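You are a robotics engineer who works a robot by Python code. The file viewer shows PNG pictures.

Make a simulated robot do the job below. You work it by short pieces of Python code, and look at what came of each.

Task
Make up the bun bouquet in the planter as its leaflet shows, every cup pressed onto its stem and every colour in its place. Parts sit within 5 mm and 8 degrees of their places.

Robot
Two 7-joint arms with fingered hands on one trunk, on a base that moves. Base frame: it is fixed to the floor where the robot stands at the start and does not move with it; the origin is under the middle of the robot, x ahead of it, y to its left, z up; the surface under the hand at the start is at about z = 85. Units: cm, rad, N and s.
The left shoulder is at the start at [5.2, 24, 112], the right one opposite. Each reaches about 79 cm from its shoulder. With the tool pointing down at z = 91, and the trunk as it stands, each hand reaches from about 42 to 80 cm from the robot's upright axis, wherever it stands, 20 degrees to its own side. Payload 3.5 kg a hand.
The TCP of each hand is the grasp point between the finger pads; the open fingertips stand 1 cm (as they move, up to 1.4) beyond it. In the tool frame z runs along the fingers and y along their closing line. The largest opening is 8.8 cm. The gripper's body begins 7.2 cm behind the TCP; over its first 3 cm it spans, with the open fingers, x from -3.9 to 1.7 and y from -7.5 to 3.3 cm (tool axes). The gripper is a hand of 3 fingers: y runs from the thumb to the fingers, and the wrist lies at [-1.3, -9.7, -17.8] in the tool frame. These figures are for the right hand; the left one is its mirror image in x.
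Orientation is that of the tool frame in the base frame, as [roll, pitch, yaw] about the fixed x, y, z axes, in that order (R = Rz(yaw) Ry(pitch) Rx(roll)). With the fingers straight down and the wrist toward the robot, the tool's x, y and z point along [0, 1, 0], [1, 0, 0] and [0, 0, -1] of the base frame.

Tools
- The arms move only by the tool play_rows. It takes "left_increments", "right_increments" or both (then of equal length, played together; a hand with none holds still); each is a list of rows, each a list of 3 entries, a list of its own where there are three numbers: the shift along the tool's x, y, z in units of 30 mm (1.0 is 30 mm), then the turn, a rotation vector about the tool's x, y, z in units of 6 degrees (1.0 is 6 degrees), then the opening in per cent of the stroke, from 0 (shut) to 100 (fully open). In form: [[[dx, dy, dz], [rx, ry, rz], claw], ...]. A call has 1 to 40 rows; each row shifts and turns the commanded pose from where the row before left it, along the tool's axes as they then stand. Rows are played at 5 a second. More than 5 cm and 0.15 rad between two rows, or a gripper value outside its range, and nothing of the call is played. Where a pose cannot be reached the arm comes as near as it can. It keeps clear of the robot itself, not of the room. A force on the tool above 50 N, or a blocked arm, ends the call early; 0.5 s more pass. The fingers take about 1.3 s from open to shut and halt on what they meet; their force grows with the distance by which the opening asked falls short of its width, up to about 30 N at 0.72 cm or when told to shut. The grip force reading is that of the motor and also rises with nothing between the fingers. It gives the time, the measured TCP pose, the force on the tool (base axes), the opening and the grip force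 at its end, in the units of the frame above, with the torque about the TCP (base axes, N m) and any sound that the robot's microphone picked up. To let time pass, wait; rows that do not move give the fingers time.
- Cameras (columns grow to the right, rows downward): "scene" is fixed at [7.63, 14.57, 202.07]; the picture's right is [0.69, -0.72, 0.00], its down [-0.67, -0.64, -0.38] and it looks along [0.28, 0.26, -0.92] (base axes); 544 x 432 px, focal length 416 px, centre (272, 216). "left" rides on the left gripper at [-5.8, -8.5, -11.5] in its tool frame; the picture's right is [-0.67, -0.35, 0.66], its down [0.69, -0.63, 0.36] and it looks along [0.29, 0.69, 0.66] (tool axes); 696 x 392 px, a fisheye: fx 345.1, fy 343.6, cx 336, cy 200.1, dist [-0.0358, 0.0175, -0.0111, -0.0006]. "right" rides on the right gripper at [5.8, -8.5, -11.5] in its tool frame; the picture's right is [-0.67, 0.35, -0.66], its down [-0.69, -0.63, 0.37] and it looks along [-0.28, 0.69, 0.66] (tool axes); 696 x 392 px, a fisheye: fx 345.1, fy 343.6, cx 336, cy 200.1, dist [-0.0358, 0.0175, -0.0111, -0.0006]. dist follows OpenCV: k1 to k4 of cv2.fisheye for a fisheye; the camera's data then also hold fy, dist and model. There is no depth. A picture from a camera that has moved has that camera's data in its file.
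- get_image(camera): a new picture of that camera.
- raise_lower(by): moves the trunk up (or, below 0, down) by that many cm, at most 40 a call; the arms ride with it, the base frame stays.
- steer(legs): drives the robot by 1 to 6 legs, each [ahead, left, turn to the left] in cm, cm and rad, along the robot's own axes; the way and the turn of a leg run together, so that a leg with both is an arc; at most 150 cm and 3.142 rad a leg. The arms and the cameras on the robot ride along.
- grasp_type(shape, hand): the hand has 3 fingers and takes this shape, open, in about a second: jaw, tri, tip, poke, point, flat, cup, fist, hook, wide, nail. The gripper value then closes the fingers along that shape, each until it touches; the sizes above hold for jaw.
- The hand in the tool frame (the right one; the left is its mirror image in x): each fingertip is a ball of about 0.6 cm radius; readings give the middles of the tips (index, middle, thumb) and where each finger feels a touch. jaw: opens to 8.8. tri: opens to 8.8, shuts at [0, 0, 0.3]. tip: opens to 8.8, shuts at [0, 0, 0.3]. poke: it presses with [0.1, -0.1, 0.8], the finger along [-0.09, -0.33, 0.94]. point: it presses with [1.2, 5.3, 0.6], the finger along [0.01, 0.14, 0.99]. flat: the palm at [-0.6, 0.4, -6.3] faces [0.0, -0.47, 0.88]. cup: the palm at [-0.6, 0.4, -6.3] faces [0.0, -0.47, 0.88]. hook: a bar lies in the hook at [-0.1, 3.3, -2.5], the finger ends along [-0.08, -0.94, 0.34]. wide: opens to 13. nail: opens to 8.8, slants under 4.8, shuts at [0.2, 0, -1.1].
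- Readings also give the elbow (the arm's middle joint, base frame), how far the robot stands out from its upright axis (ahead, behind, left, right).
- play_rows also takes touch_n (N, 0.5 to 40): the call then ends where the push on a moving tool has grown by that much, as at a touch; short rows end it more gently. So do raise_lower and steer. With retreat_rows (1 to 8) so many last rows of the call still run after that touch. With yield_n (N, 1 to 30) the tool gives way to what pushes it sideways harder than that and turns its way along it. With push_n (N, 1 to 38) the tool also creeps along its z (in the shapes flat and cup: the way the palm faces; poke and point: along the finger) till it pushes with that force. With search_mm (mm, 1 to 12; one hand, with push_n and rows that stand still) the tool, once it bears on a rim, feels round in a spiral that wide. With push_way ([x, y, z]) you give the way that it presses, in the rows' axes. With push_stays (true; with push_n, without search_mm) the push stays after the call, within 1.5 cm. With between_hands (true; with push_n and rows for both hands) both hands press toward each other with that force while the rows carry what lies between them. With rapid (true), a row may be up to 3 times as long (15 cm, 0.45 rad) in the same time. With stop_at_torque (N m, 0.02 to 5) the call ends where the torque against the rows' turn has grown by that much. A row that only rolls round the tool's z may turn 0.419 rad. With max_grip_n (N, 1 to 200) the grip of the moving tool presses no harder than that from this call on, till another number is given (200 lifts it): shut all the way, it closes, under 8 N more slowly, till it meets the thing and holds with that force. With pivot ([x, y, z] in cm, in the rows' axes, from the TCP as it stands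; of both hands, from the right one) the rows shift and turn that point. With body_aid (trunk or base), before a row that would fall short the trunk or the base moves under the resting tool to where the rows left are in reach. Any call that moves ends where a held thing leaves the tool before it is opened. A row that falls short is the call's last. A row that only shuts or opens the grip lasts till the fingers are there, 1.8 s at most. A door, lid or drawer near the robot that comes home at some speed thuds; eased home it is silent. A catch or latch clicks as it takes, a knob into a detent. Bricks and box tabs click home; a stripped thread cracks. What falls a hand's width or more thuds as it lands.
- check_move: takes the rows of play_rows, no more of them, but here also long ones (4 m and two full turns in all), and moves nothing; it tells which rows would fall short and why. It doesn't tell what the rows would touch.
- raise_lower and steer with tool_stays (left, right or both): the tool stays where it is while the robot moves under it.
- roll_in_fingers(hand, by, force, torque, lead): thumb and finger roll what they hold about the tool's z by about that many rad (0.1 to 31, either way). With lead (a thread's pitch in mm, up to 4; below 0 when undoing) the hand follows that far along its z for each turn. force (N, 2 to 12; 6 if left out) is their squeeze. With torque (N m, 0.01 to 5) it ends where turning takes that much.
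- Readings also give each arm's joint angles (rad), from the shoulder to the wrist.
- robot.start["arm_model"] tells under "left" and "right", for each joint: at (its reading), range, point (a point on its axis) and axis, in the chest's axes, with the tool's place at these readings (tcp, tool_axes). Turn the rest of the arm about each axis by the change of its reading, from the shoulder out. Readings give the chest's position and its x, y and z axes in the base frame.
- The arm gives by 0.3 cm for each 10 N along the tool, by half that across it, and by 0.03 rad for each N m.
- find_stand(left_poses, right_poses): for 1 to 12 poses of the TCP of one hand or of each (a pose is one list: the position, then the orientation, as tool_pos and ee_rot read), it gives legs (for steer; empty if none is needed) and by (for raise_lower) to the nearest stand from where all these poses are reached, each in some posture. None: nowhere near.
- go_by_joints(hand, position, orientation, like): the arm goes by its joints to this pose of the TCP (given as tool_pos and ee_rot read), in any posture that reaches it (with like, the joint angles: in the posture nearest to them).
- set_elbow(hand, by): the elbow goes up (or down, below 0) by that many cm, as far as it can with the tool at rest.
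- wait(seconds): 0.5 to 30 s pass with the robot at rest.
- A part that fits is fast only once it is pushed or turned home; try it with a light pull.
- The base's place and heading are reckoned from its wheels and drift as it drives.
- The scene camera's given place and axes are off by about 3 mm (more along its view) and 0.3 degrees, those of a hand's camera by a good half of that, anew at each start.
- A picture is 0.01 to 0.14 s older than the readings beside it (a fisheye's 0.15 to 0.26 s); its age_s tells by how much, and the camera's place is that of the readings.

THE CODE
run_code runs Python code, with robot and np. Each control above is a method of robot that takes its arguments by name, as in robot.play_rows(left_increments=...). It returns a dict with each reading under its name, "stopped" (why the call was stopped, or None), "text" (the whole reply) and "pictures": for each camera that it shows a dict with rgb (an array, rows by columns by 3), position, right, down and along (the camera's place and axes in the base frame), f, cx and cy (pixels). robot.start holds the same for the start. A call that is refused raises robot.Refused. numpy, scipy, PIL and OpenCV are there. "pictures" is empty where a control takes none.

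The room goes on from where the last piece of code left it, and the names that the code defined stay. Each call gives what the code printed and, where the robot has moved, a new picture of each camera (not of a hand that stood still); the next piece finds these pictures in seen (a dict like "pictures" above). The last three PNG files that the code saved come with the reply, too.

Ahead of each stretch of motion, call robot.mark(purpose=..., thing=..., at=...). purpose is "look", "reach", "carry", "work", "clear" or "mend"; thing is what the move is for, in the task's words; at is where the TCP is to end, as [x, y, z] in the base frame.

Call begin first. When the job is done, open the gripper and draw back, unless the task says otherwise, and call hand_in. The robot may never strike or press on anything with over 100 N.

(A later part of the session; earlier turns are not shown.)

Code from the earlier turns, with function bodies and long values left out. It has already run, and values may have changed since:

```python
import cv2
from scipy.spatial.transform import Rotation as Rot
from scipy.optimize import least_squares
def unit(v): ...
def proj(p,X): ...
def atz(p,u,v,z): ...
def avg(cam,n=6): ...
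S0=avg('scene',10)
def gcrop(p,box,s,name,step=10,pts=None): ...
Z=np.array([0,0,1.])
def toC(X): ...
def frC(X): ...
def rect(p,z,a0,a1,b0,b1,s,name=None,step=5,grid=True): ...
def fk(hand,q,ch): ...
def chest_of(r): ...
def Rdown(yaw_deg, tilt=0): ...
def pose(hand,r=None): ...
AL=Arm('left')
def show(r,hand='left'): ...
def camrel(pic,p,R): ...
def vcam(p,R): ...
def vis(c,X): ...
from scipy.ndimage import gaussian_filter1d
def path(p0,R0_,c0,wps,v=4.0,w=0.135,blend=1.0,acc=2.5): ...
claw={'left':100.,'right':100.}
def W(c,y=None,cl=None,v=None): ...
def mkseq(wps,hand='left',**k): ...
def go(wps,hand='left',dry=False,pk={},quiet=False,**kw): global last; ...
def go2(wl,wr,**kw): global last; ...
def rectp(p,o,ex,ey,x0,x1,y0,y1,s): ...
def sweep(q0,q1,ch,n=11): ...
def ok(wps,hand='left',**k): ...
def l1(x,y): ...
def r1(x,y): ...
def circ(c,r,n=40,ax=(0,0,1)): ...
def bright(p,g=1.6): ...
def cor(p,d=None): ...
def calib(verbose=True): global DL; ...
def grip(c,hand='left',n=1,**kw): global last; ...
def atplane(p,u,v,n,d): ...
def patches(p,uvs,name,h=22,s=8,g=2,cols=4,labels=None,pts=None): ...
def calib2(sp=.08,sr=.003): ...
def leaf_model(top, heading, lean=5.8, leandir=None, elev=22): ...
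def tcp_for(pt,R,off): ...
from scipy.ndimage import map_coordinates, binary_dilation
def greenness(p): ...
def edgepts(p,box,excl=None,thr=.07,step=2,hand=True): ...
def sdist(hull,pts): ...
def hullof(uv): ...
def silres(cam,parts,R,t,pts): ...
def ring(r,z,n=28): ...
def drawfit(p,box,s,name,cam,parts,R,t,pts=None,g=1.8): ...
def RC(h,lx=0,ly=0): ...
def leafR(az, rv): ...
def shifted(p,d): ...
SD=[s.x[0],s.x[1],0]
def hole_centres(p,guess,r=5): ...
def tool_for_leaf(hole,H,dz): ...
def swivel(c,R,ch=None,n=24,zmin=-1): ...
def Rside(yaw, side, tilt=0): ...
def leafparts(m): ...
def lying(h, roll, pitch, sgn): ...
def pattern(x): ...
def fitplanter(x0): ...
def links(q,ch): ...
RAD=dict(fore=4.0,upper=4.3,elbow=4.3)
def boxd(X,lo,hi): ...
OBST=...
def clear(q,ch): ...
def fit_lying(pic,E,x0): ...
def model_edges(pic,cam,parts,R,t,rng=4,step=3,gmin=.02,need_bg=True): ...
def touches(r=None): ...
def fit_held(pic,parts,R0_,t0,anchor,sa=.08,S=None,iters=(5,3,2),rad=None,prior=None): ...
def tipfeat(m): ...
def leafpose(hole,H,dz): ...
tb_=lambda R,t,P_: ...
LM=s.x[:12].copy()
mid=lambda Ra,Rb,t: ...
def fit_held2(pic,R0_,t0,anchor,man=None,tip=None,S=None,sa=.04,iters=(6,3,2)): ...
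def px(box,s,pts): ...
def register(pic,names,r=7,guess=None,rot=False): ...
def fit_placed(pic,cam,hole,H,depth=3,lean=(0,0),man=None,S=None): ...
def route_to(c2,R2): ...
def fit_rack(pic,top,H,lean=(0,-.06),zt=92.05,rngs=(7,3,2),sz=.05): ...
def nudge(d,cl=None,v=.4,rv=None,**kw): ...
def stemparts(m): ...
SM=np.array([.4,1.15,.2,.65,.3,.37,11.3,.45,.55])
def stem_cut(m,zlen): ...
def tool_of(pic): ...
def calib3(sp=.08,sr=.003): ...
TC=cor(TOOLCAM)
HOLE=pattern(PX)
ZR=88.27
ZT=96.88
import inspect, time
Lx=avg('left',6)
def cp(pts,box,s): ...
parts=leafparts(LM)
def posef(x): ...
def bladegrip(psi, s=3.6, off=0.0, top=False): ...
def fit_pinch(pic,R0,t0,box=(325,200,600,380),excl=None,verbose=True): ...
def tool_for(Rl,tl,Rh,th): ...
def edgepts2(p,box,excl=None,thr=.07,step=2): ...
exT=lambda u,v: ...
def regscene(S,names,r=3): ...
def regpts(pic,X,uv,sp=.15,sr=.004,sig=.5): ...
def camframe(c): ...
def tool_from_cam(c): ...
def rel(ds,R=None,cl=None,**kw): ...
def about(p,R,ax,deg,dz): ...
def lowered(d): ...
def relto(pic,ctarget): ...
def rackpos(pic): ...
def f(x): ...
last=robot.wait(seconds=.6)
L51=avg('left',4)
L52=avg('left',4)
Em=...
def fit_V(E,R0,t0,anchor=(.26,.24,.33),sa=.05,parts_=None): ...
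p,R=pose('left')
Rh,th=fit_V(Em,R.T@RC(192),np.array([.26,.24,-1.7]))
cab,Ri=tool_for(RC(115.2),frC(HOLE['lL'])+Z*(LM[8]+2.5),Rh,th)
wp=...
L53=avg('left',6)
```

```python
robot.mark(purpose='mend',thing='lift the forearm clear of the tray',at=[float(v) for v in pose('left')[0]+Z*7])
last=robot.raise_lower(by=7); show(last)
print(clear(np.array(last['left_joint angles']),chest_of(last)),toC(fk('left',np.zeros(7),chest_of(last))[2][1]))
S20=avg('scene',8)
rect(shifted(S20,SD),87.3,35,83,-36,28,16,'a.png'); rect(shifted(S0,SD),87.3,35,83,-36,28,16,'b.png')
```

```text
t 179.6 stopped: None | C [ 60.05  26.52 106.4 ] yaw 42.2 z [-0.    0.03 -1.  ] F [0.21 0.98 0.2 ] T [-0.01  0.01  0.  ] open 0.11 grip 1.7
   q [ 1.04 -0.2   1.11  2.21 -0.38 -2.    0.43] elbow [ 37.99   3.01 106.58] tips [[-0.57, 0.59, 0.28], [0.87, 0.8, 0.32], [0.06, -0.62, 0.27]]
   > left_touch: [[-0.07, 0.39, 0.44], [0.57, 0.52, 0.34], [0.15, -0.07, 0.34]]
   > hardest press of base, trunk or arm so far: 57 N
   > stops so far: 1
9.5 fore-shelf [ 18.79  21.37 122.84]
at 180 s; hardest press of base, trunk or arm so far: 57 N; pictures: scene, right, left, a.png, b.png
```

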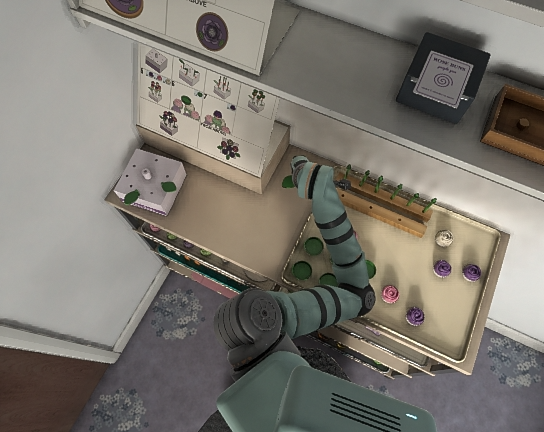

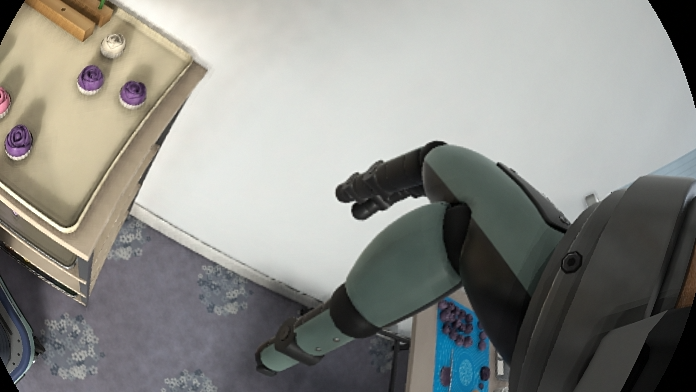

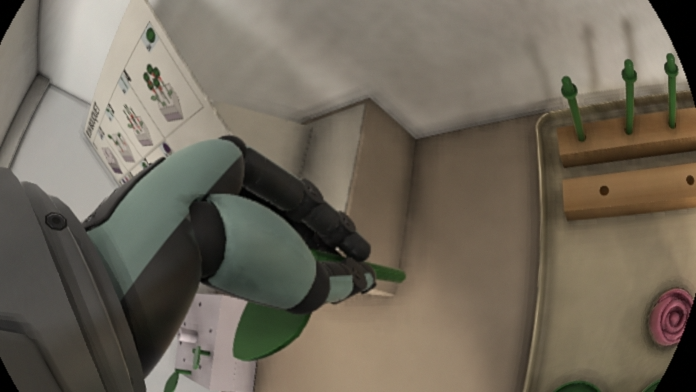

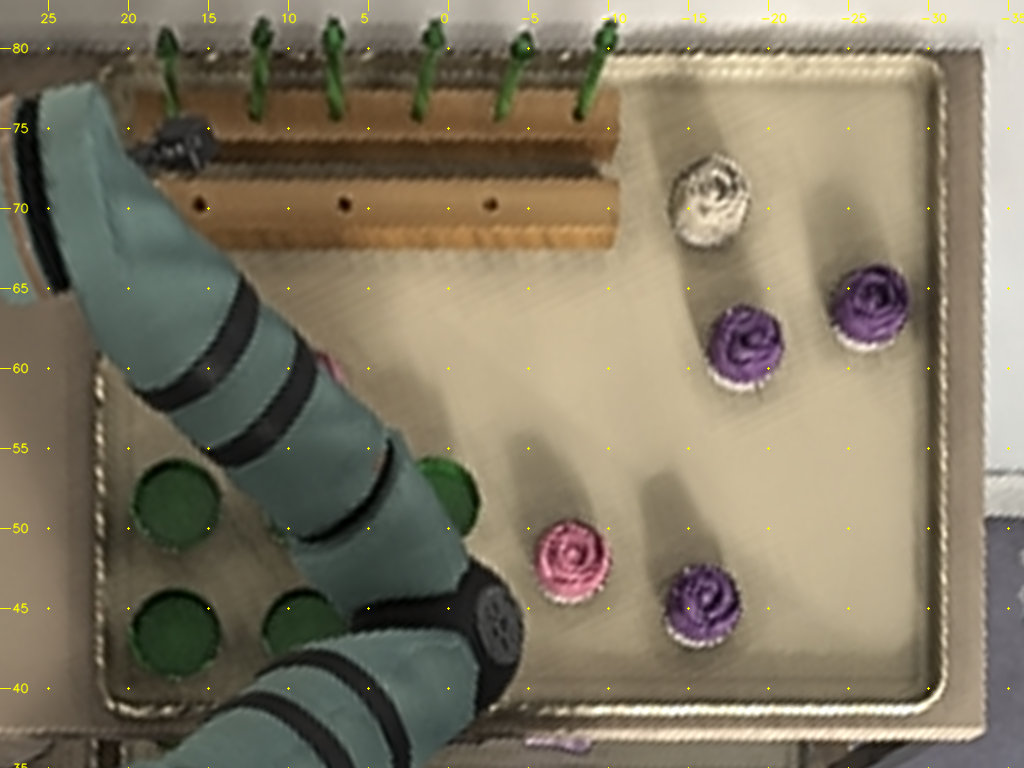

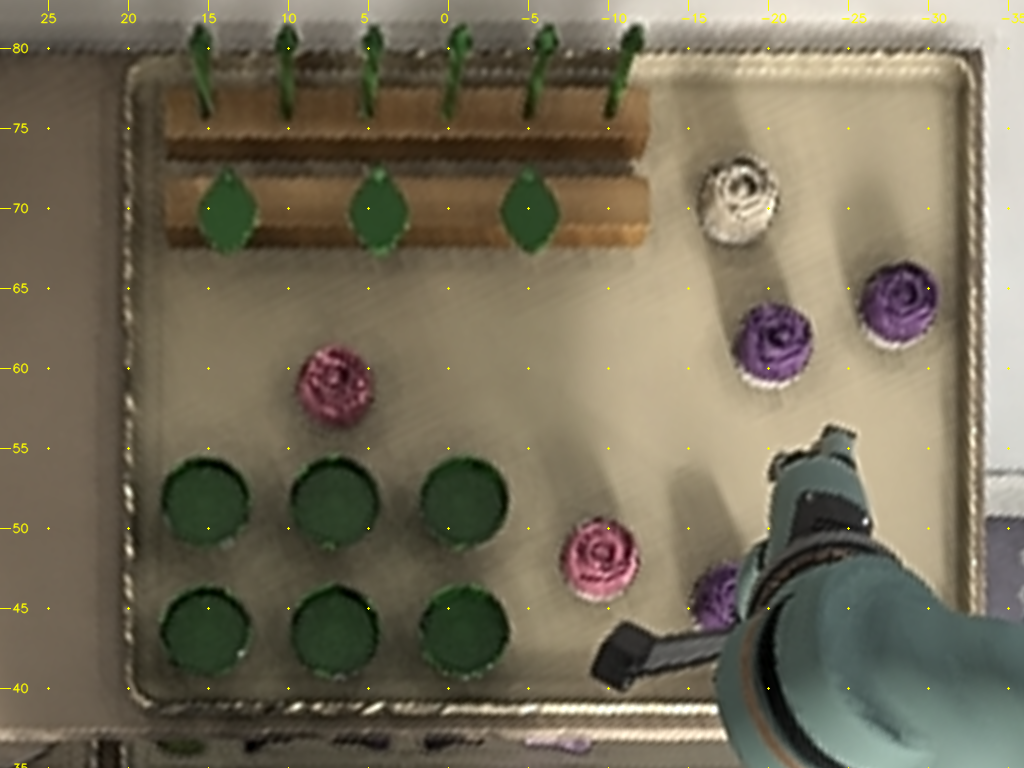

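```python
OBST['tray']=((38.5,-31,85),(81,22.5,87.3)); OBST['cups']=((40.5,-2,85),(55.2,20,88.3)); OBST['buns']=((43,-29,85),(73,11,89.5)); OBST['leaves']=((36,57,93),(49,81,98))
def clearv(q,ch):
    L=links(q,ch); return min((boxd(toC(L[k]),*b).min()-RAD[k],k,n) for k in L for n,b in OBST.items())
def worst(wps,step=2,**k):
    p_,R_,seq=mkseq(wps,**k); ch=chest_of(last); out=[]
    for a_,b_,_ in seq[::step]+[seq[-1]]:
        s=AL.sols(a_,b_,ch,24)
        if s is None: out.append((-99,'unreach','',toC(a_))); continue
        cs=[clearv(q,ch) for q,e,m in zip(*s) if m>-.05]
        if cs: out.append(min(cs)+(toC(a_),))
    m=min(out,key=lambda o:o[0]); print('worst-case clearance %.1f %s-%s at'%m[:3],m[3]); return out
p,R=pose('left')
wp=[([54,44,105],mid(R,Ri,.5),0,3.3),([48,60,104.5],mid(R,Ri,.85),0,3.5),(cab+[0,-1.5,2],Ri,0,3.),(cab,Ri,0,2)]
o=worst(wp+[(cab-[0,0,6.3],Ri,0,3)],1)
for x in o: print('%.1f'%x[0],*x[1:])
go(wp+[(cab-[0,0,6.3],Ri,0,3)],dry=True)
```

```text
worst-case clearance 2.9 fore-wall at [45.35 74.94 97.94]
6.9 fore shelf [ 59.61  27.8  106.3 ]
6.8 elbow cups [ 58.58  30.78 106.06]
6.7 elbow cups [ 57.52  33.84 105.81]
6.9 elbow cups [ 56.46  36.9  105.57]
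7.4 elbow cups [ 55.4   39.96 105.32]
6.7 fore shelf [ 54.33  43.03 105.08]
6.0 fore shelf [ 53.18  46.2  104.93]
5.9 fore shelf [ 51.97  49.42 104.83]
6.2 fore shelf [ 50.76  52.65 104.73]
7.0 fore shelf [ 49.55  55.87 104.63]
8.1 fore shelf [ 48.37  59.08 104.51]
8.8 fore leaves [ 47.6   62.05 104.14]
8.5 fore leaves [ 47.03  64.91 103.63]
8.5 fore leaves [ 46.47  67.76 103.13]
7.3 fore wall [ 45.91  70.62 102.63]
4.6 fore wall [ 45.43  73.21 101.96]
3.1 fore wall [ 45.35  74.57 100.46]
2.9 fore wall [45.35 74.94 97.94]
2.9 fore wall [45.35 74.94 95.06]
2.9 fore wall [45.35 74.94 93.83]
2.9 fore wall [45.35 74.94 93.83]
20 rows: every row is in reach
at 180 s; hardest press of base, trunk or arm so far: 57 N; pictures: scene
```

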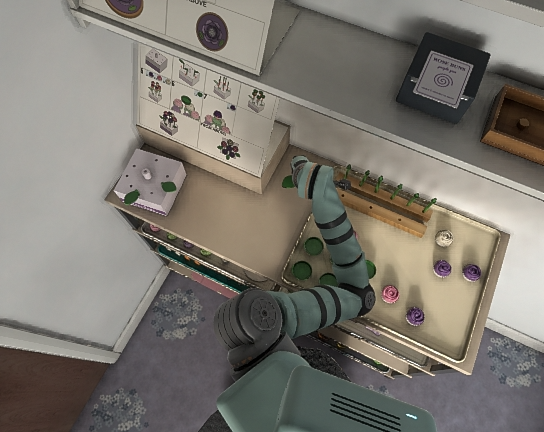

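```python
cab,Ri=tool_for(RC(116.5),frC(HOLE['lL'])+Z*(LM[8]+2.5),Rh,th)
robot.mark(purpose='carry',thing='leaf 3 to the left leaf hole of the planter',at=[float(v) for v in frC(cab)])
wp=[([54,44,105],mid(R,Ri,.5),0,3.3),([48,60,104.5],mid(R,Ri,.85),0,3.5),(cab+[0,-2,2],Ri,0,2.6),(cab,Ri,0,1.5)]
go(wp,pk=dict(blend=1.4))
print(clear(np.array(last['left_joint angles']),chest_of(last)))
L53=avg('left',6)
drawfit(L53,(200,120,620,392),3,'a.png',TC,parts,Rh,th,proj(cor(L53),frC(np.array(list(HOLE.values())))),1.3)
```

```text
t 184.2 stopped: None | C [ 45.21  75.14 100.08] yaw 3.4 z [-0.03  0.08 -1.  ] F [-0.51  0.06 -0.1 ] T [-0.04  0.02  0.  ] open 0.11 grip 1.0
   q [ 0.14  1.13  2.09  0.88  0.74 -2.07 -0.64] elbow [ 32.26  46.76 111.98] tips [[-0.57, 0.59, 0.28], [0.87, 0.8, 0.32], [0.06, -0.62, 0.27]]
   > left_touch: [[-0.04, 0.4, 0.45], [0.62, 0.5, 0.33], [0.2, -0.11, 0.3]]
   > left joints allow a turn about the tool's z of: [0.349, -2.618]
   > hardest press of base, trunk or arm so far: 57 N
   > stops so far: 1
3.3 fore-wall
at 184 s; hardest press of base, trunk or arm so far: 57 N; pictures: scene, left, a.png
```

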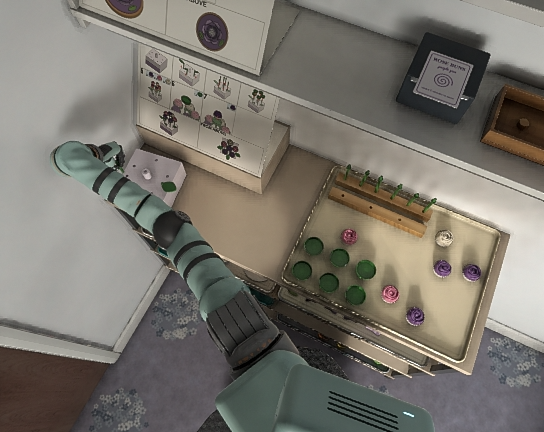

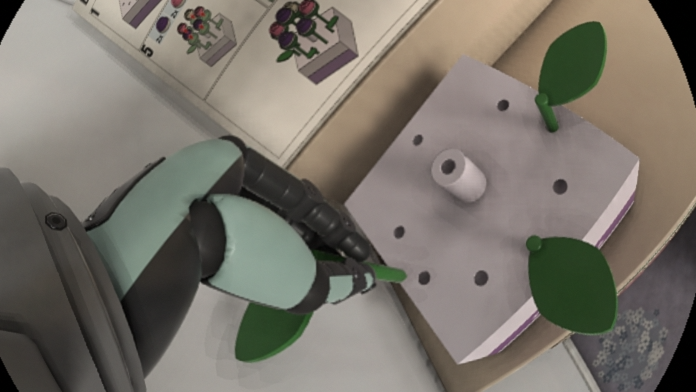

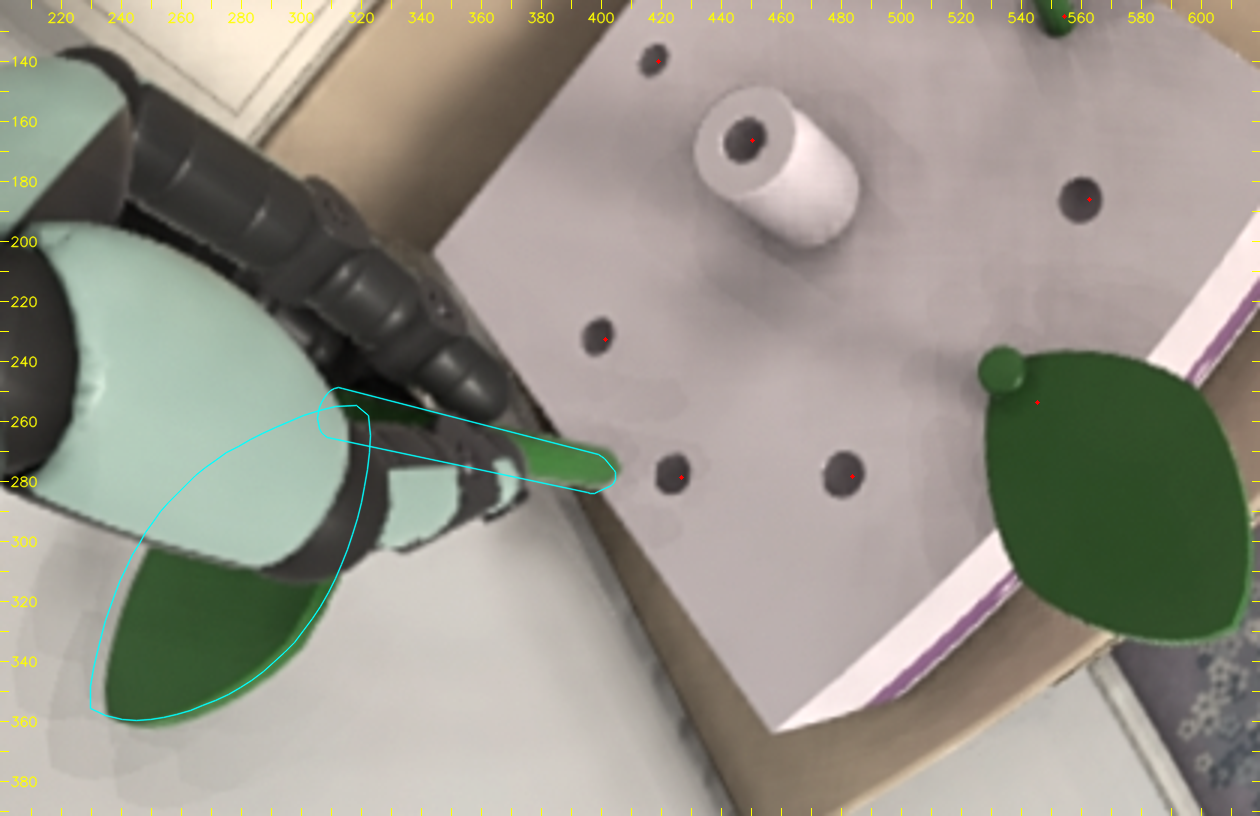

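```python
cH,uv=register(L53,['B','BR','FR','FL','BL','lL','C'],r=9)
gcrop(bright(L53,1.4),(220,230,440,370),5.5,'a.png')
E=model_edges(L53,TC,parts,Rh,th,rng=6)
E=E[((E[:,0]>378)|(E[:,1]>316))]
Rh2,th2=fit_V(E,Rh,th)
drawfit(L53,(220,230,440,370),5.5,'a.png',TC,parts,Rh2,th2,E,1.4)
pt_,Rt_=tool_from_cam(cH); Rw,tw=Rt_@Rh2,pt_+Rt_@th2
print('foot',toC(tw-Rw[:,2]*6.65),'axis',toC(Rw[:,2]),'heading',np.degrees(np.arctan2(*toC(Rw[:,0])[1::-1])),'hole',HOLE['lL'])
for k,H_ in (('lF',187),('lR',262)):
    (Rq,tq),Eq=fit_placed(L53,cH,HOLE[k],H_,3.85)
    drawfit(L53,(500,10,660,345),2.5,k+'.png',cH,parts,Rq,tq,Eq,1.4)
```

```text
reg res [-0.01  0.09  0.08 -0.66 -0.08  0.12  0.01 -0.08  0.1   0.13  0.13  0.11 -0.18 -0.06] shift [-0.12 -0.05  0.07]
rms 0.60 top [ 0.57  0.19 -1.87] axis [ 0.1  -0.03 -0.99] x [ 0.9  -0.42  0.1 ] sd [0.05 0.02 0.03 0.01 0.01 0.02]
foot [45.33 75.38 95.38] axis [-0.    0.03  1.  ] heading 118.17305103706374 hole [45.55 75.35 92.95]
depth 3.82 heading 186.5 lean [1.27 1.07] off [-0.07 -0.03] n 79 rms 0.63
depth 3.94 heading 262.2 lean [0.37 0.04] off [ 0.13 -0.1 ] n 97 rms 0.61
at 184 s; hardest press of base, trunk or arm so far: 57 N; pictures: a.png, lF.png, lR.png
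```

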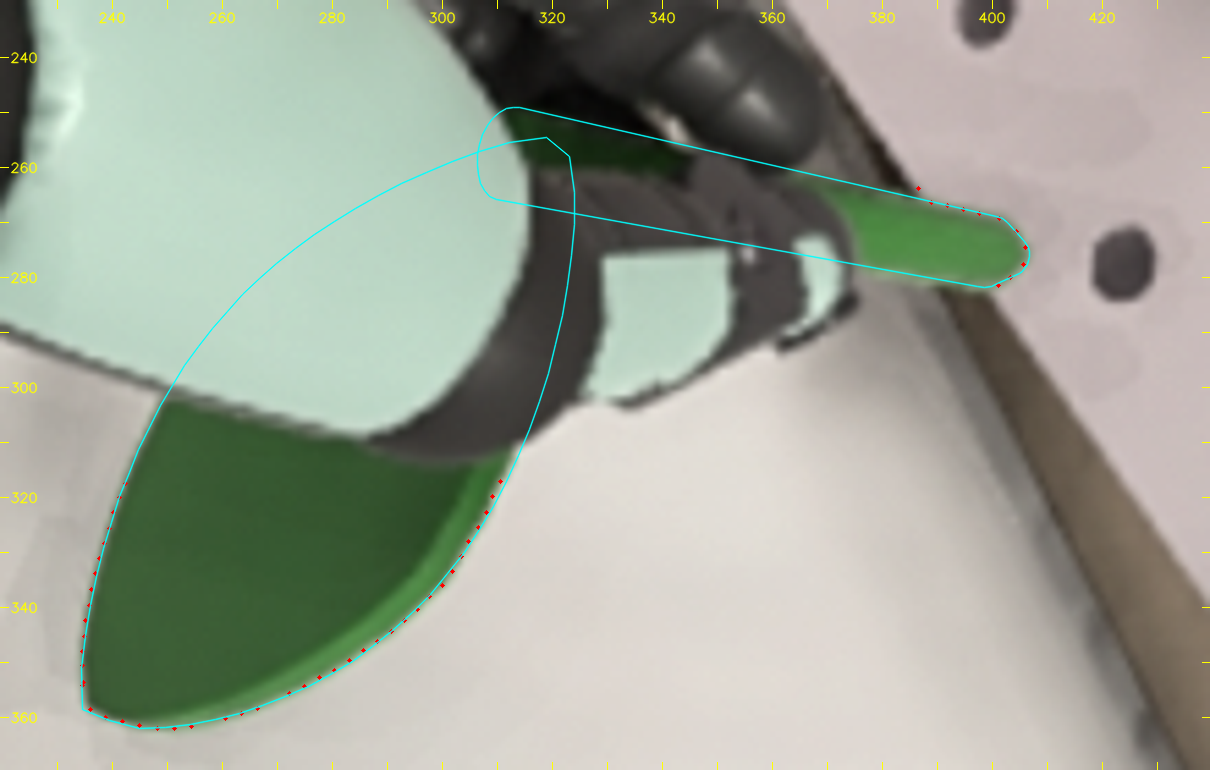

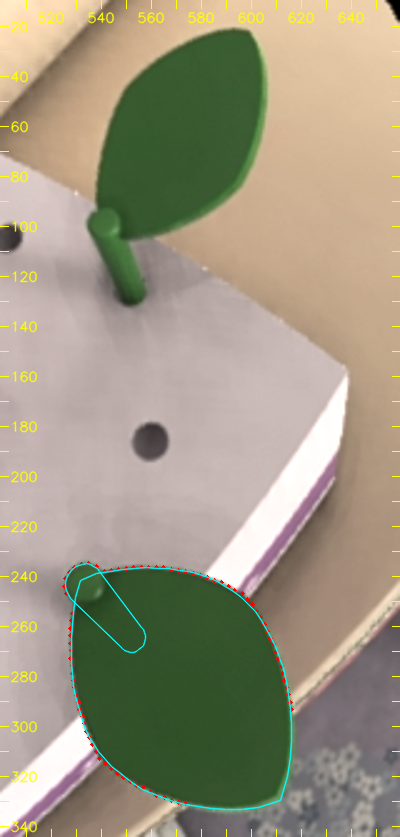

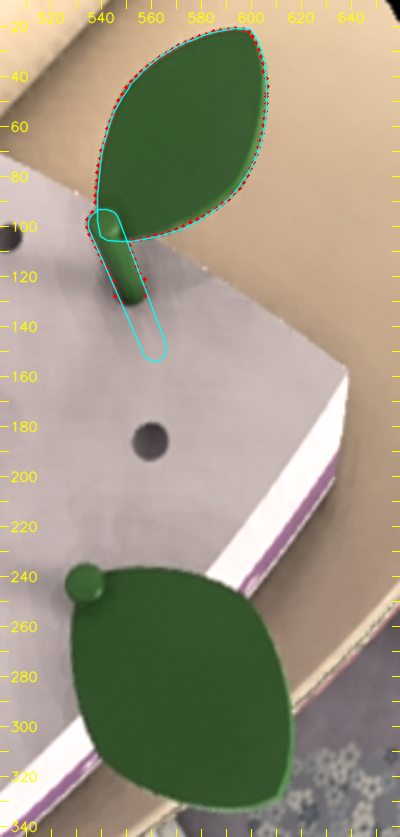

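```python
Rh,th=Rh2,th2
robot.mark(purpose='work',thing='leaf 3 into its hole',at=[float(v) for v in pose('left')[0]-Z*5.7])
rel([(0.22,-.03,-1.2,.7),(0.22,-.03,-2.2,.5)])
L54=avg('left',4); cH,uv=register(L54,['B','BR','FR','FL','BL','C'],r=9)
pt_,Rt_=tool_from_cam(cH); Rw,tw=Rt_@Rh,pt_+Rt_@th; print('foot',toC(tw-Rw[:,2]*6.65))
drawfit(L54,(340,220,460,320),9,'a.png',TC,parts,Rh,th,proj(cH,frC(HOLE['lL']+ring(.43,0))),1.4)
```

```text
t 186.4 stopped: None | C [45.49 75.06 97.89] yaw 3.4 z [-0.03  0.08 -1.  ] F [-0.44 -0.07 -0.2 ] T [ 0.03 -0.04  0.02] open 0.11 grip 1.7
   q [ 0.13  1.09  2.07  0.86  0.74 -2.   -0.68] elbow [ 31.93  46.13 111.03] tips [[-0.57, 0.59, 0.28], [0.87, 0.8, 0.32], [0.06, -0.62, 0.27]]
   > left_touch: [[-0.15, 0.37, 0.4], [0.6, 0.45, 0.27], [0.16, -0.13, 0.34]]
   > left joints allow a turn about the tool's z of: [0.175, -2.618]
   > hardest press of base, trunk or arm so far: 57 N
   > stops so far: 1
reg res [ 0.08  0.07 -0.03 -0.54 -0.12  0.29  0.28 -0.03  0.06  0.09 -0.18 -0.05] shift [-0.08 -0.02 -0.01]
foot [45.71 75.23 93.18]
at 186 s; hardest press of base, trunk or arm so far: 57 N; pictures: scene, left, a.png
```

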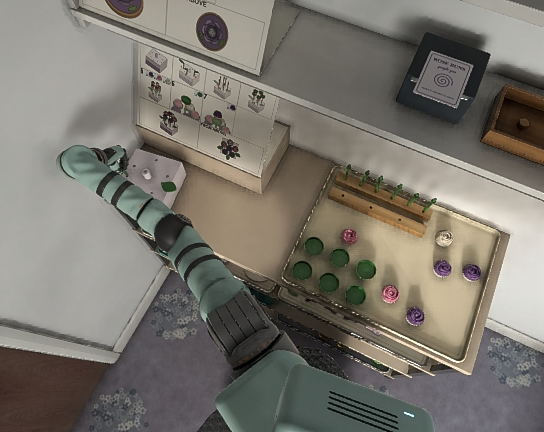

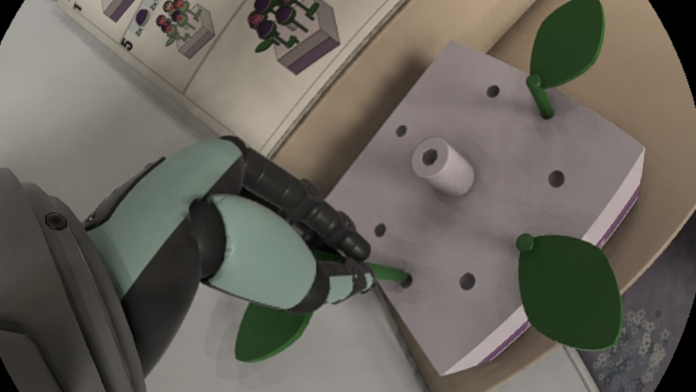

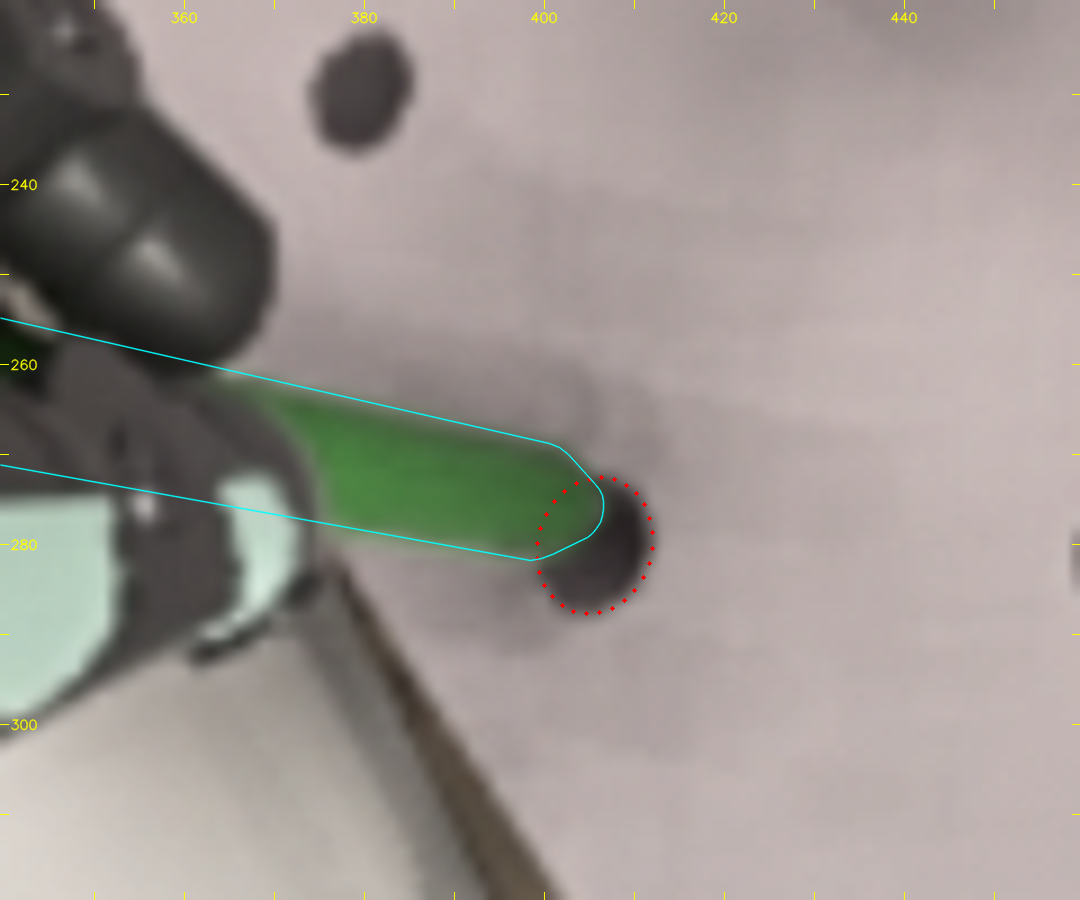

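```python
rel([(-.14,.1,-.15,.2),(-.15,.11,-1.,.35),(-.15,.06,-3.3,.6)],touch_n=3)
L55=avg('left',4); cH,uv=register(L55,['B','BR','FR','FL','C'],r=9)
pt_,Rt_=tool_from_cam(cH); Rw,tw=Rt_@Rh,pt_+Rt_@th; print('foot',toC(tw-Rw[:,2]*6.65))
drawfit(L55,(220,200,460,370),5,'a.png',TC,parts,Rh,th,proj(cH,frC(HOLE['lL']+ring(.43,0))),1.4)
```

```text
t 188.8 stopped: None | C [45.35 75.07 94.64] yaw 3.4 z [-0.03  0.08 -1.  ] F [ 0.29 -0.41 -0.3 ] T [-0.    0.02  0.03] open 0.11 grip 1.2
   q [ 0.09  1.04  2.07  0.81  0.74 -1.9  -0.75] elbow [ 31.3   45.81 110.01] tips [[-0.57, 0.59, 0.28], [0.87, 0.8, 0.32], [0.06, -0.62, 0.27]]
   > left_touch: [[-0.12, 0.4, 0.36], [0.61, 0.46, 0.34], [0.18, -0.09, 0.24]]
   > left joints allow a turn about the tool's z of: [0.175, -2.618]
   > hardest press of base, trunk or arm so far: 57 N
   > stops so far: 1
reg res [-0.08 -0.04  0.44 -0.38 -0.09  0.1   0.23 -0.08 -0.52  0.26] shift [-0.16  0.03  0.31]
foot [45.5  75.21 89.96]
at 189 s; hardest press of base, trunk or arm so far: 57 N; pictures: scene, left, a.png
```

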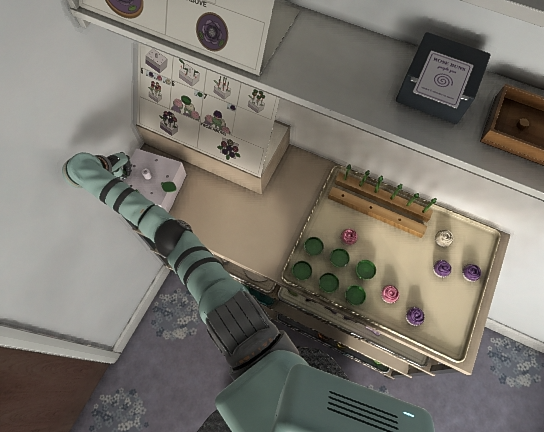

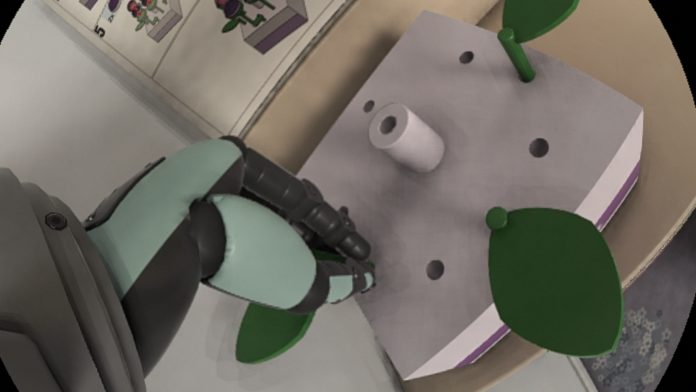

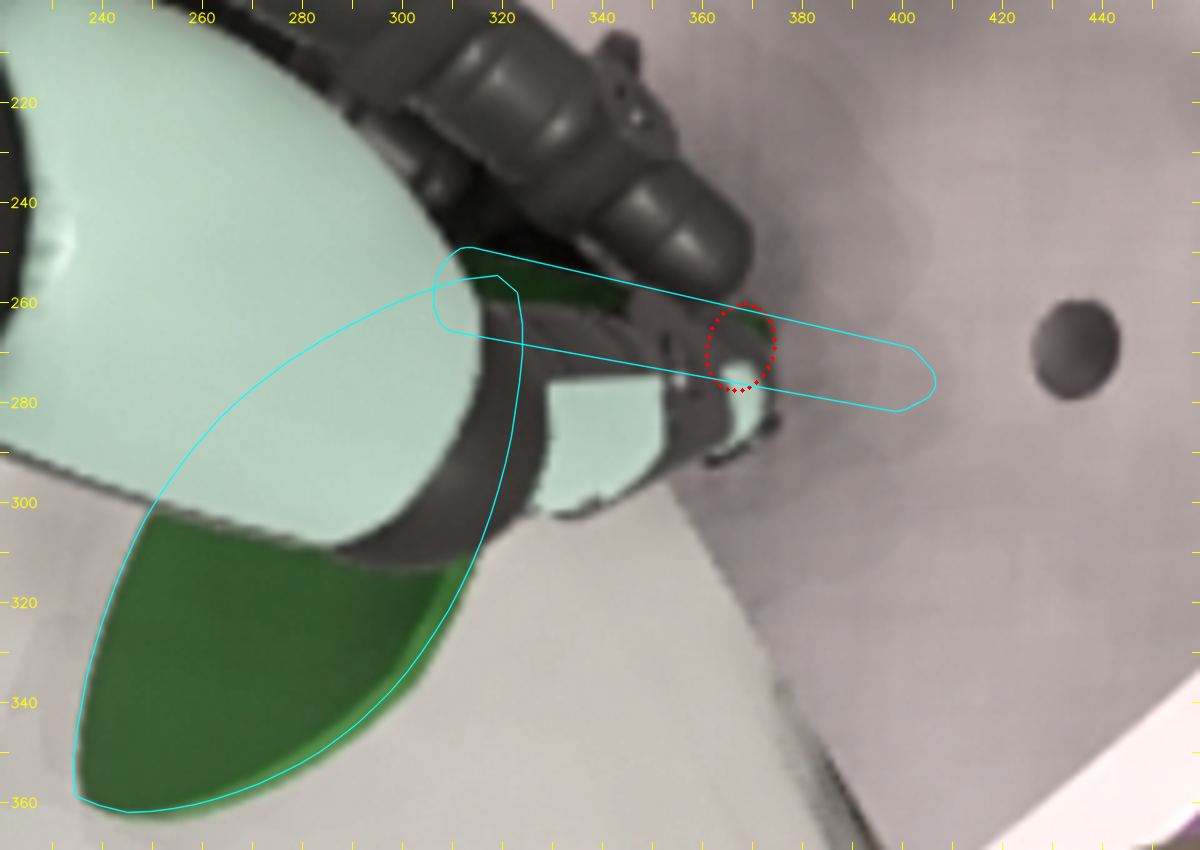

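```python
rel([(0,0,-.45,.3)])
p,R=pose('left'); c=toC(p)
robot.mark(purpose='clear',thing='leaf 3',at=[float(v) for v in p+Z*7])
last=robot.play_rows(left_increments=[[[0,0,0],[0,0,0],22],[[0,0,0],[0,0,0],48]],max_grip_n=200); claw['left']=48; show(last)
go([(c+[0,-.3,2.5],R,48,1.3),(c+[.5,-1.5,7],R,48,2.2)])
L56=avg('left',6); cH,uv=register(L56,['B','BR','FR','FL','BL','C'],r=9)
(Rq,tq),Eq=fit_placed(L56,cH,HOLE['lL'],118,3.85)
drawfit(L56,(300,200,520,392),5,'a.png',cH,parts,Rq,tq,Eq,1.4)
print(toC(atz(cor(Lx),443,42,85)),toC(atz(cor(Lx),578,81,85)),toC(atz(cor(Lx),510,58.5,85)))
```

```text
t 189.6 stopped: None | C [45.28 75.06 94.38] yaw 3.4 z [-0.03  0.08 -1.  ] F [ 0.89 -0.18  0.8 ] T [-0.01 -0.03  0.01] open 0.11 grip 0.7
   q [ 0.09  1.04  2.07  0.8   0.74 -1.88 -0.76] elbow [ 31.15  45.84 110.22] tips [[-0.57, 0.59, 0.28], [0.87, 0.8, 0.32], [0.05, -0.61, 0.28]]
   > left_touch: [[-0.07, 0.31, 0.41], [0.53, 0.47, 0.28], [0.14, -0.11, 0.13]]
   > left joints allow a turn about the tool's z of: [0.175, -2.443]
   > hardest press of base, trunk or arm so far: 57 N
   > stops so far: 1
t 191.7 stopped: None | C [45.26 75.07 94.41] yaw 3.4 z [-0.03  0.08 -1.  ] F [-0.28 -0.23  1.3 ] T [-0.02  0.04  0.01] open 3.97 grip 0.1
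   q [ 0.09  1.04  2.07  0.81  0.74 -1.88 -0.76] elbow [ 31.15  45.84 110.22] tips [[-0.49, 2.75, 0.29], [0.99, 2.76, 0.4], [-0.01, -2.69, 0.34]]
   > left joints allow a turn about the tool's z of: [0.175, -2.443]
   > hardest press of base, trunk or arm so far: 57 N
   > stops so far: 1
t 193.3 stopped: None | C [ 45.81  73.54 101.34] yaw 3.4 z [-0.03  0.08 -1.  ] F [-0.45  0.56  0.5 ] T [-0.02 -0.    0.  ] open 3.98 grip 0.1
   q [ 0.23  1.09  2.05  1.01  0.77 -2.19 -0.57] elbow [ 33.97  45.12 111.46] tips [[-0.49, 2.75, 0.29], [0.99, 2.76, 0.4], [-0.01, -2.69, 0.34]]
   > left joints allow a turn about the tool's z of: [0.349, -2.618]
   > hardest press of base, trunk or arm so far: 57 N
   > stops so far: 1
reg res [ 0.2   0.05 -0.07 -0.5   0.01  0.15  0.12 -0.05  0.02  0.13 -0.31  0.05] shift [-0.1   0.07  0.05]
depth 3.87 heading 115.7 lean [-1.47 -1.89] off [0.   0.01] n 59 rms 0.80
[81.4  38.35 85.  ] [81.51 20.7  85.  ] [81.47 28.52 85.  ]
at 193 s; hardest press of base, trunk or arm so far: 57 N; pictures: scene, left, a.png
```

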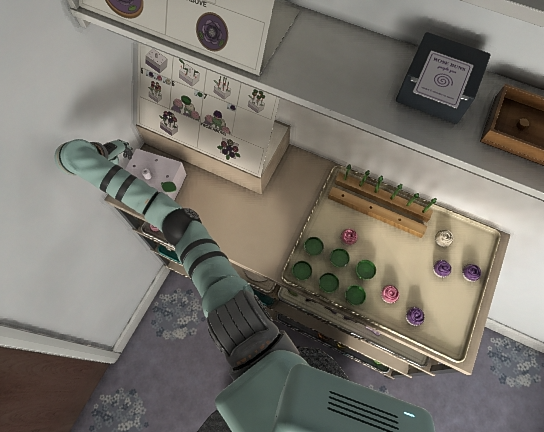

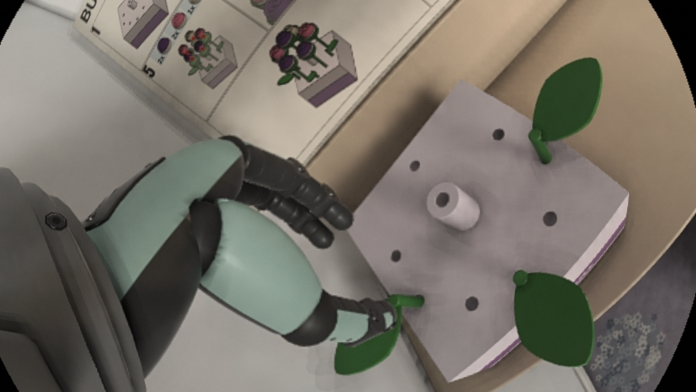

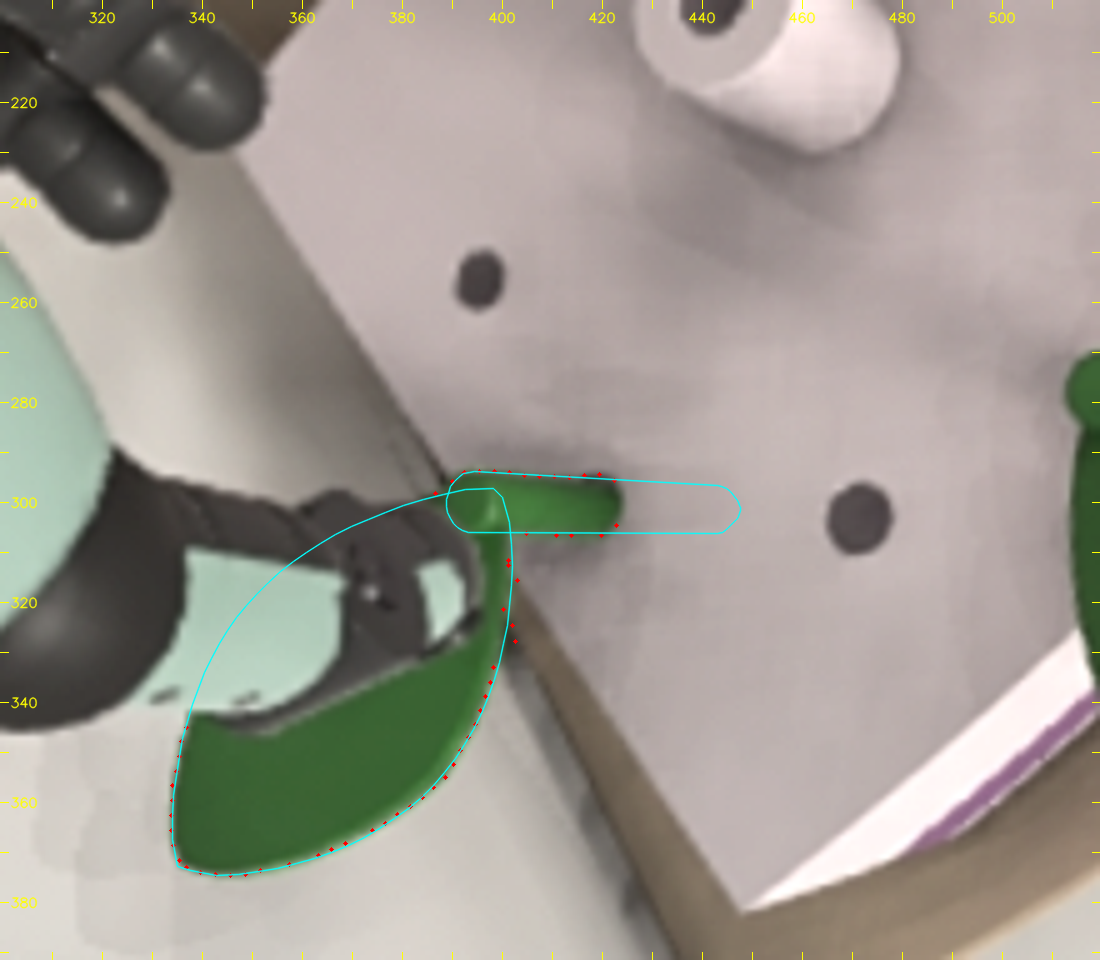

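```python
STEM=[np.array([76.2,16.8]),np.array([76.15,11.8]),np.array([76.1,6.85]),np.array([76.05,1.9]),np.array([76.0,-3.1]),np.array([75.9,-8.1])]
Rs=Rdown(5,4); c1=np.r_[STEM[0]+[-.3,-.2],99.3]
wp=[([50,56,104],Rdown(10),40,4),([60,33,103],Rdown(8,4),34,4),(c1+[-3,2,1.2],Rs,30,3.5),(c1,Rs,30,2)]
o=worst(wp+[(c1-[0,0,5],Rs,30,2)]); go(wp+[(c1-[0,0,5],Rs,30,2)],dry=True,pk=dict(blend=1.3))
```

```text
worst-case clearance 2.9 fore-shelf at [75.9  16.6  96.93]
23 rows: every row is in reach
at 193 s; hardest press of base, trunk or arm so far: 57 N; pictures: scene
```

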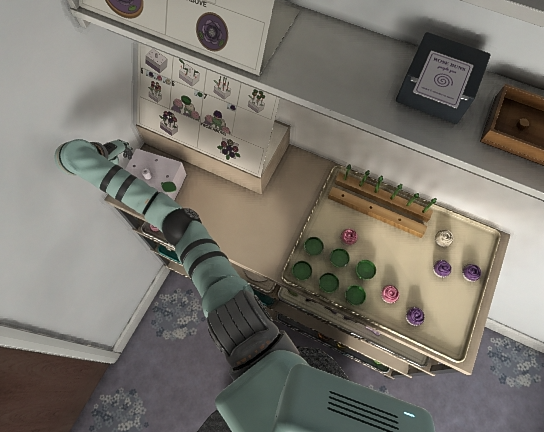

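```python
robot.mark(purpose='reach',thing='stem 1 in the rack',at=[float(v) for v in frC(np.r_[STEM[0],94.2])])
go(wp,pk=dict(blend=1.3))
print(clear(np.array(last['left_joint angles']),chest_of(last)))
L57=avg('left',6)
sp_=stem_cut(SM,ZT-ZR)
drawfit(L57,(300,160,520,340),5,'a.png',cor(L57),sp_,RC(0),frC(np.r_[STEM[0],ZT]),None,1.5)
```

```text
t 198.2 stopped: None | C [76.   16.5  99.28] yaw 5.3 z [ 0.07  0.01 -1.  ] F [ 0.68 -0.84 -0.6 ] T [0.01 0.01 0.04] open 2.79 grip 0.0
   q [ 0.85  0.04  0.85  1.59  0.13 -1.74  0.35] elbow [ 40.43  10.98 103.09] tips [[-0.5, 1.93, 0.24], [0.84, 2.0, 0.27], [0.03, -1.98, 0.13]]
   > left joints allow a turn about the tool's z of: [1.92, -1.92]
   > hardest press of base, trunk or arm so far: 57 N
   > stops so far: 1
9.2 elbow-buns
at 198 s; hardest press of base, trunk or arm so far: 57 N; pictures: scene, left, a.png
```

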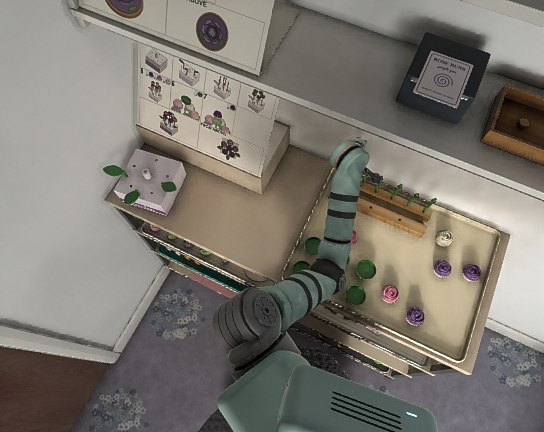

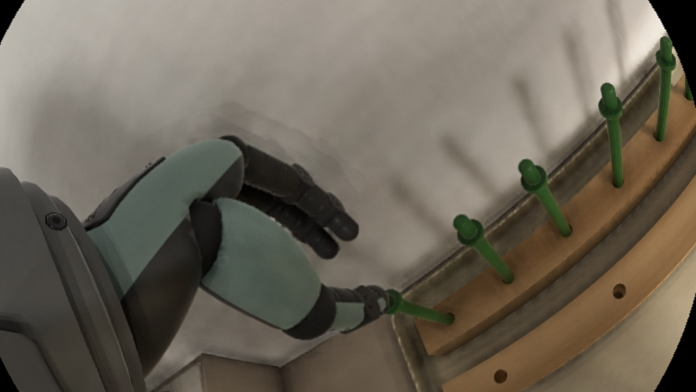

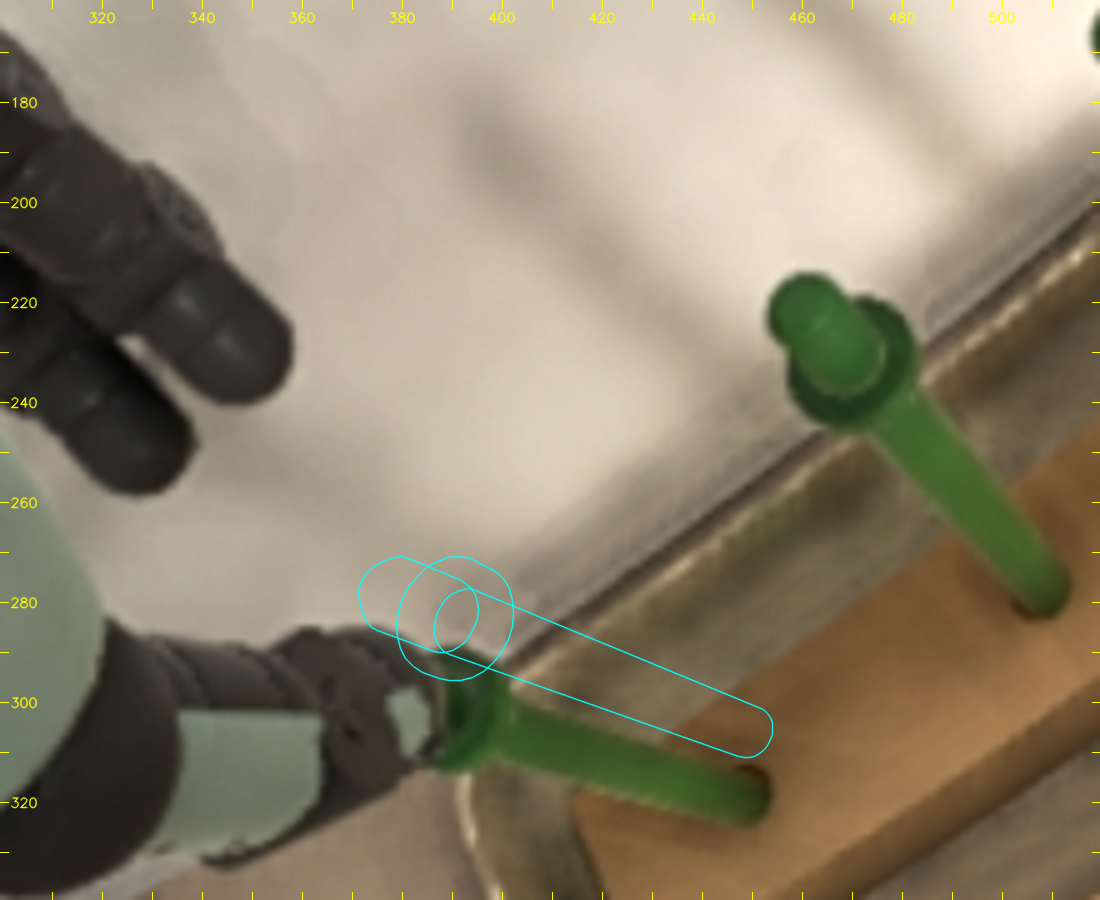

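```python
def stempose(base,top):
    b=frC([base[0],base[1],ZR]); t=frC([top[0],top[1],ZT]); z=unit(t-b); x=unit(np.cross([0,1,0],z)); return np.stack([x,np.cross(z,x),z],1),t
def sedges(pic,cam,P_,R,t,rng,step=2):
    """outline of a green thing: where the greenness falls to half"""
    x=cv2.GaussianBlur(pic['rgb'].astype(np.float32),(0,0),.4); hs=[hullof(proj(cam,q@R.T+t)) for q in P_]; out=[]; tt=np.arange(-rng-2,rng+2.01,.25)
    for i,h in enumerate(hs):
        hh=np.vstack([h,h[:1]]); d=np.r_[0,np.cumsum(np.linalg.norm(np.diff(hh,axis=0),axis=1))]; ss=np.arange(0,d[-1],step)
        at=lambda s_:np.c_[np.interp(s_%d[-1],d,hh[:,0]),np.interp(s_%d[-1],d,hh[:,1])]
        Q=at(ss); T_=at(ss+1)-at(ss-1); N=np.c_[T_[:,1],-T_[:,0]]; N/=np.linalg.norm(N,axis=1)[:,None]; N*=np.sign(((Q-h.mean(0))*N).sum(1))[:,None]
        keep=np.ones(len(Q),bool)
        for j,g in enumerate(hs):
            if j!=i: keep&=sdist(g,Q)>1.5
        for p_,n in zip(Q[keep],N[keep]):
            if not(6<p_[0]<x.shape[1]-6 and 6<p_[1]<x.shape[0]-6): continue
            pr=np.stack([map_coordinates(x[...,k],[p_[1]+tt*n[1],p_[0]+tt*n[0]],order=1,mode='nearest') for k in range(3)],1)
            sig=pr[:,0]; gr=np.gradient(gaussian_filter1d(sig,1.5)); k=8+np.argmax(gr[8:-8]); i_,o_=pr[k-7],pr[k+7]
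            if (i_[1]-max(i_[0],i_[2]))/(i_.sum()+15)<.05 or o_[0]<1.25*i_[0]+4 or o_[0]<o_[1]*.98 or o_[0]<45: continue
            w=np.clip(gr[k-4:k+5]-.5*gr[k],0,None); out.append(p_+n*(tt[k-4:k+5]@w/w.sum()))
    return np.array(out).reshape(-1,2)
def fit_stem(pic,base,top,rngs=(6,3,2),cam=None,excl=None,quiet=False):
    cam=cor(pic) if cam is None else cam; x=np.r_[base[:2],top[:2]]; P_=stem_cut(SM,ZT-ZR)
    for rng in rngs:
        E=sedges(pic,cam,P_,*stempose(x[:2],x[2:]),rng)
        if excl is not None: E=E[~excl(E)]
        s=least_squares(lambda x:np.r_[silres(cam,P_,*stempose(x[:2],x[2:]),E)/.6,(x[2:]-x[:2])/.5],x,loss='soft_l1'); x=s.x
    if not quiet: print('base',x[:2],'top',x[2:],'n',len(E),'rms %.2f'%np.sqrt(np.mean(s.fun**2)))
    return x,E
cL=cor(L57); SF={}
for i,(ub,uc) in enumerate([((448,318),(389,301)),((507,277),(469,231)),((567,231),(533,177)),((619,183),(610,107)),((661,137),(666,58))]):
    b_=toC(atz(cL,*ub,ZR)); t_=toC(atz(cL,*uc,ZT-1.2)); SF[i],E=fit_stem(L57,b_,t_)
    if i<3: drawfit(L57,[(350,260,470,340),(430,195,550,295),(495,145,615,250)][i],7,'s%d.png'%i,cL,sp_,*stempose(SF[i][:2],SF[i][2:]),E,1.5)
```

```text
base [75.85 17.76] top [75.2  17.15] n 56 rms 1.14
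base [75.82 12.26] top [75.85 11.75] n 72 rms 1.24
base [75.53  7.4 ] top [75.86  7.81] n 58 rms 1.01
base [75.27  2.37] top [75.77  1.98] n 93 rms 1.13
base [75.2  -2.67] top [74.95 -3.04] n 91 rms 1.37
at 198 s; hardest press of base, trunk or arm so far: 57 N; pictures: s0.png, s1.png, s2.png
```

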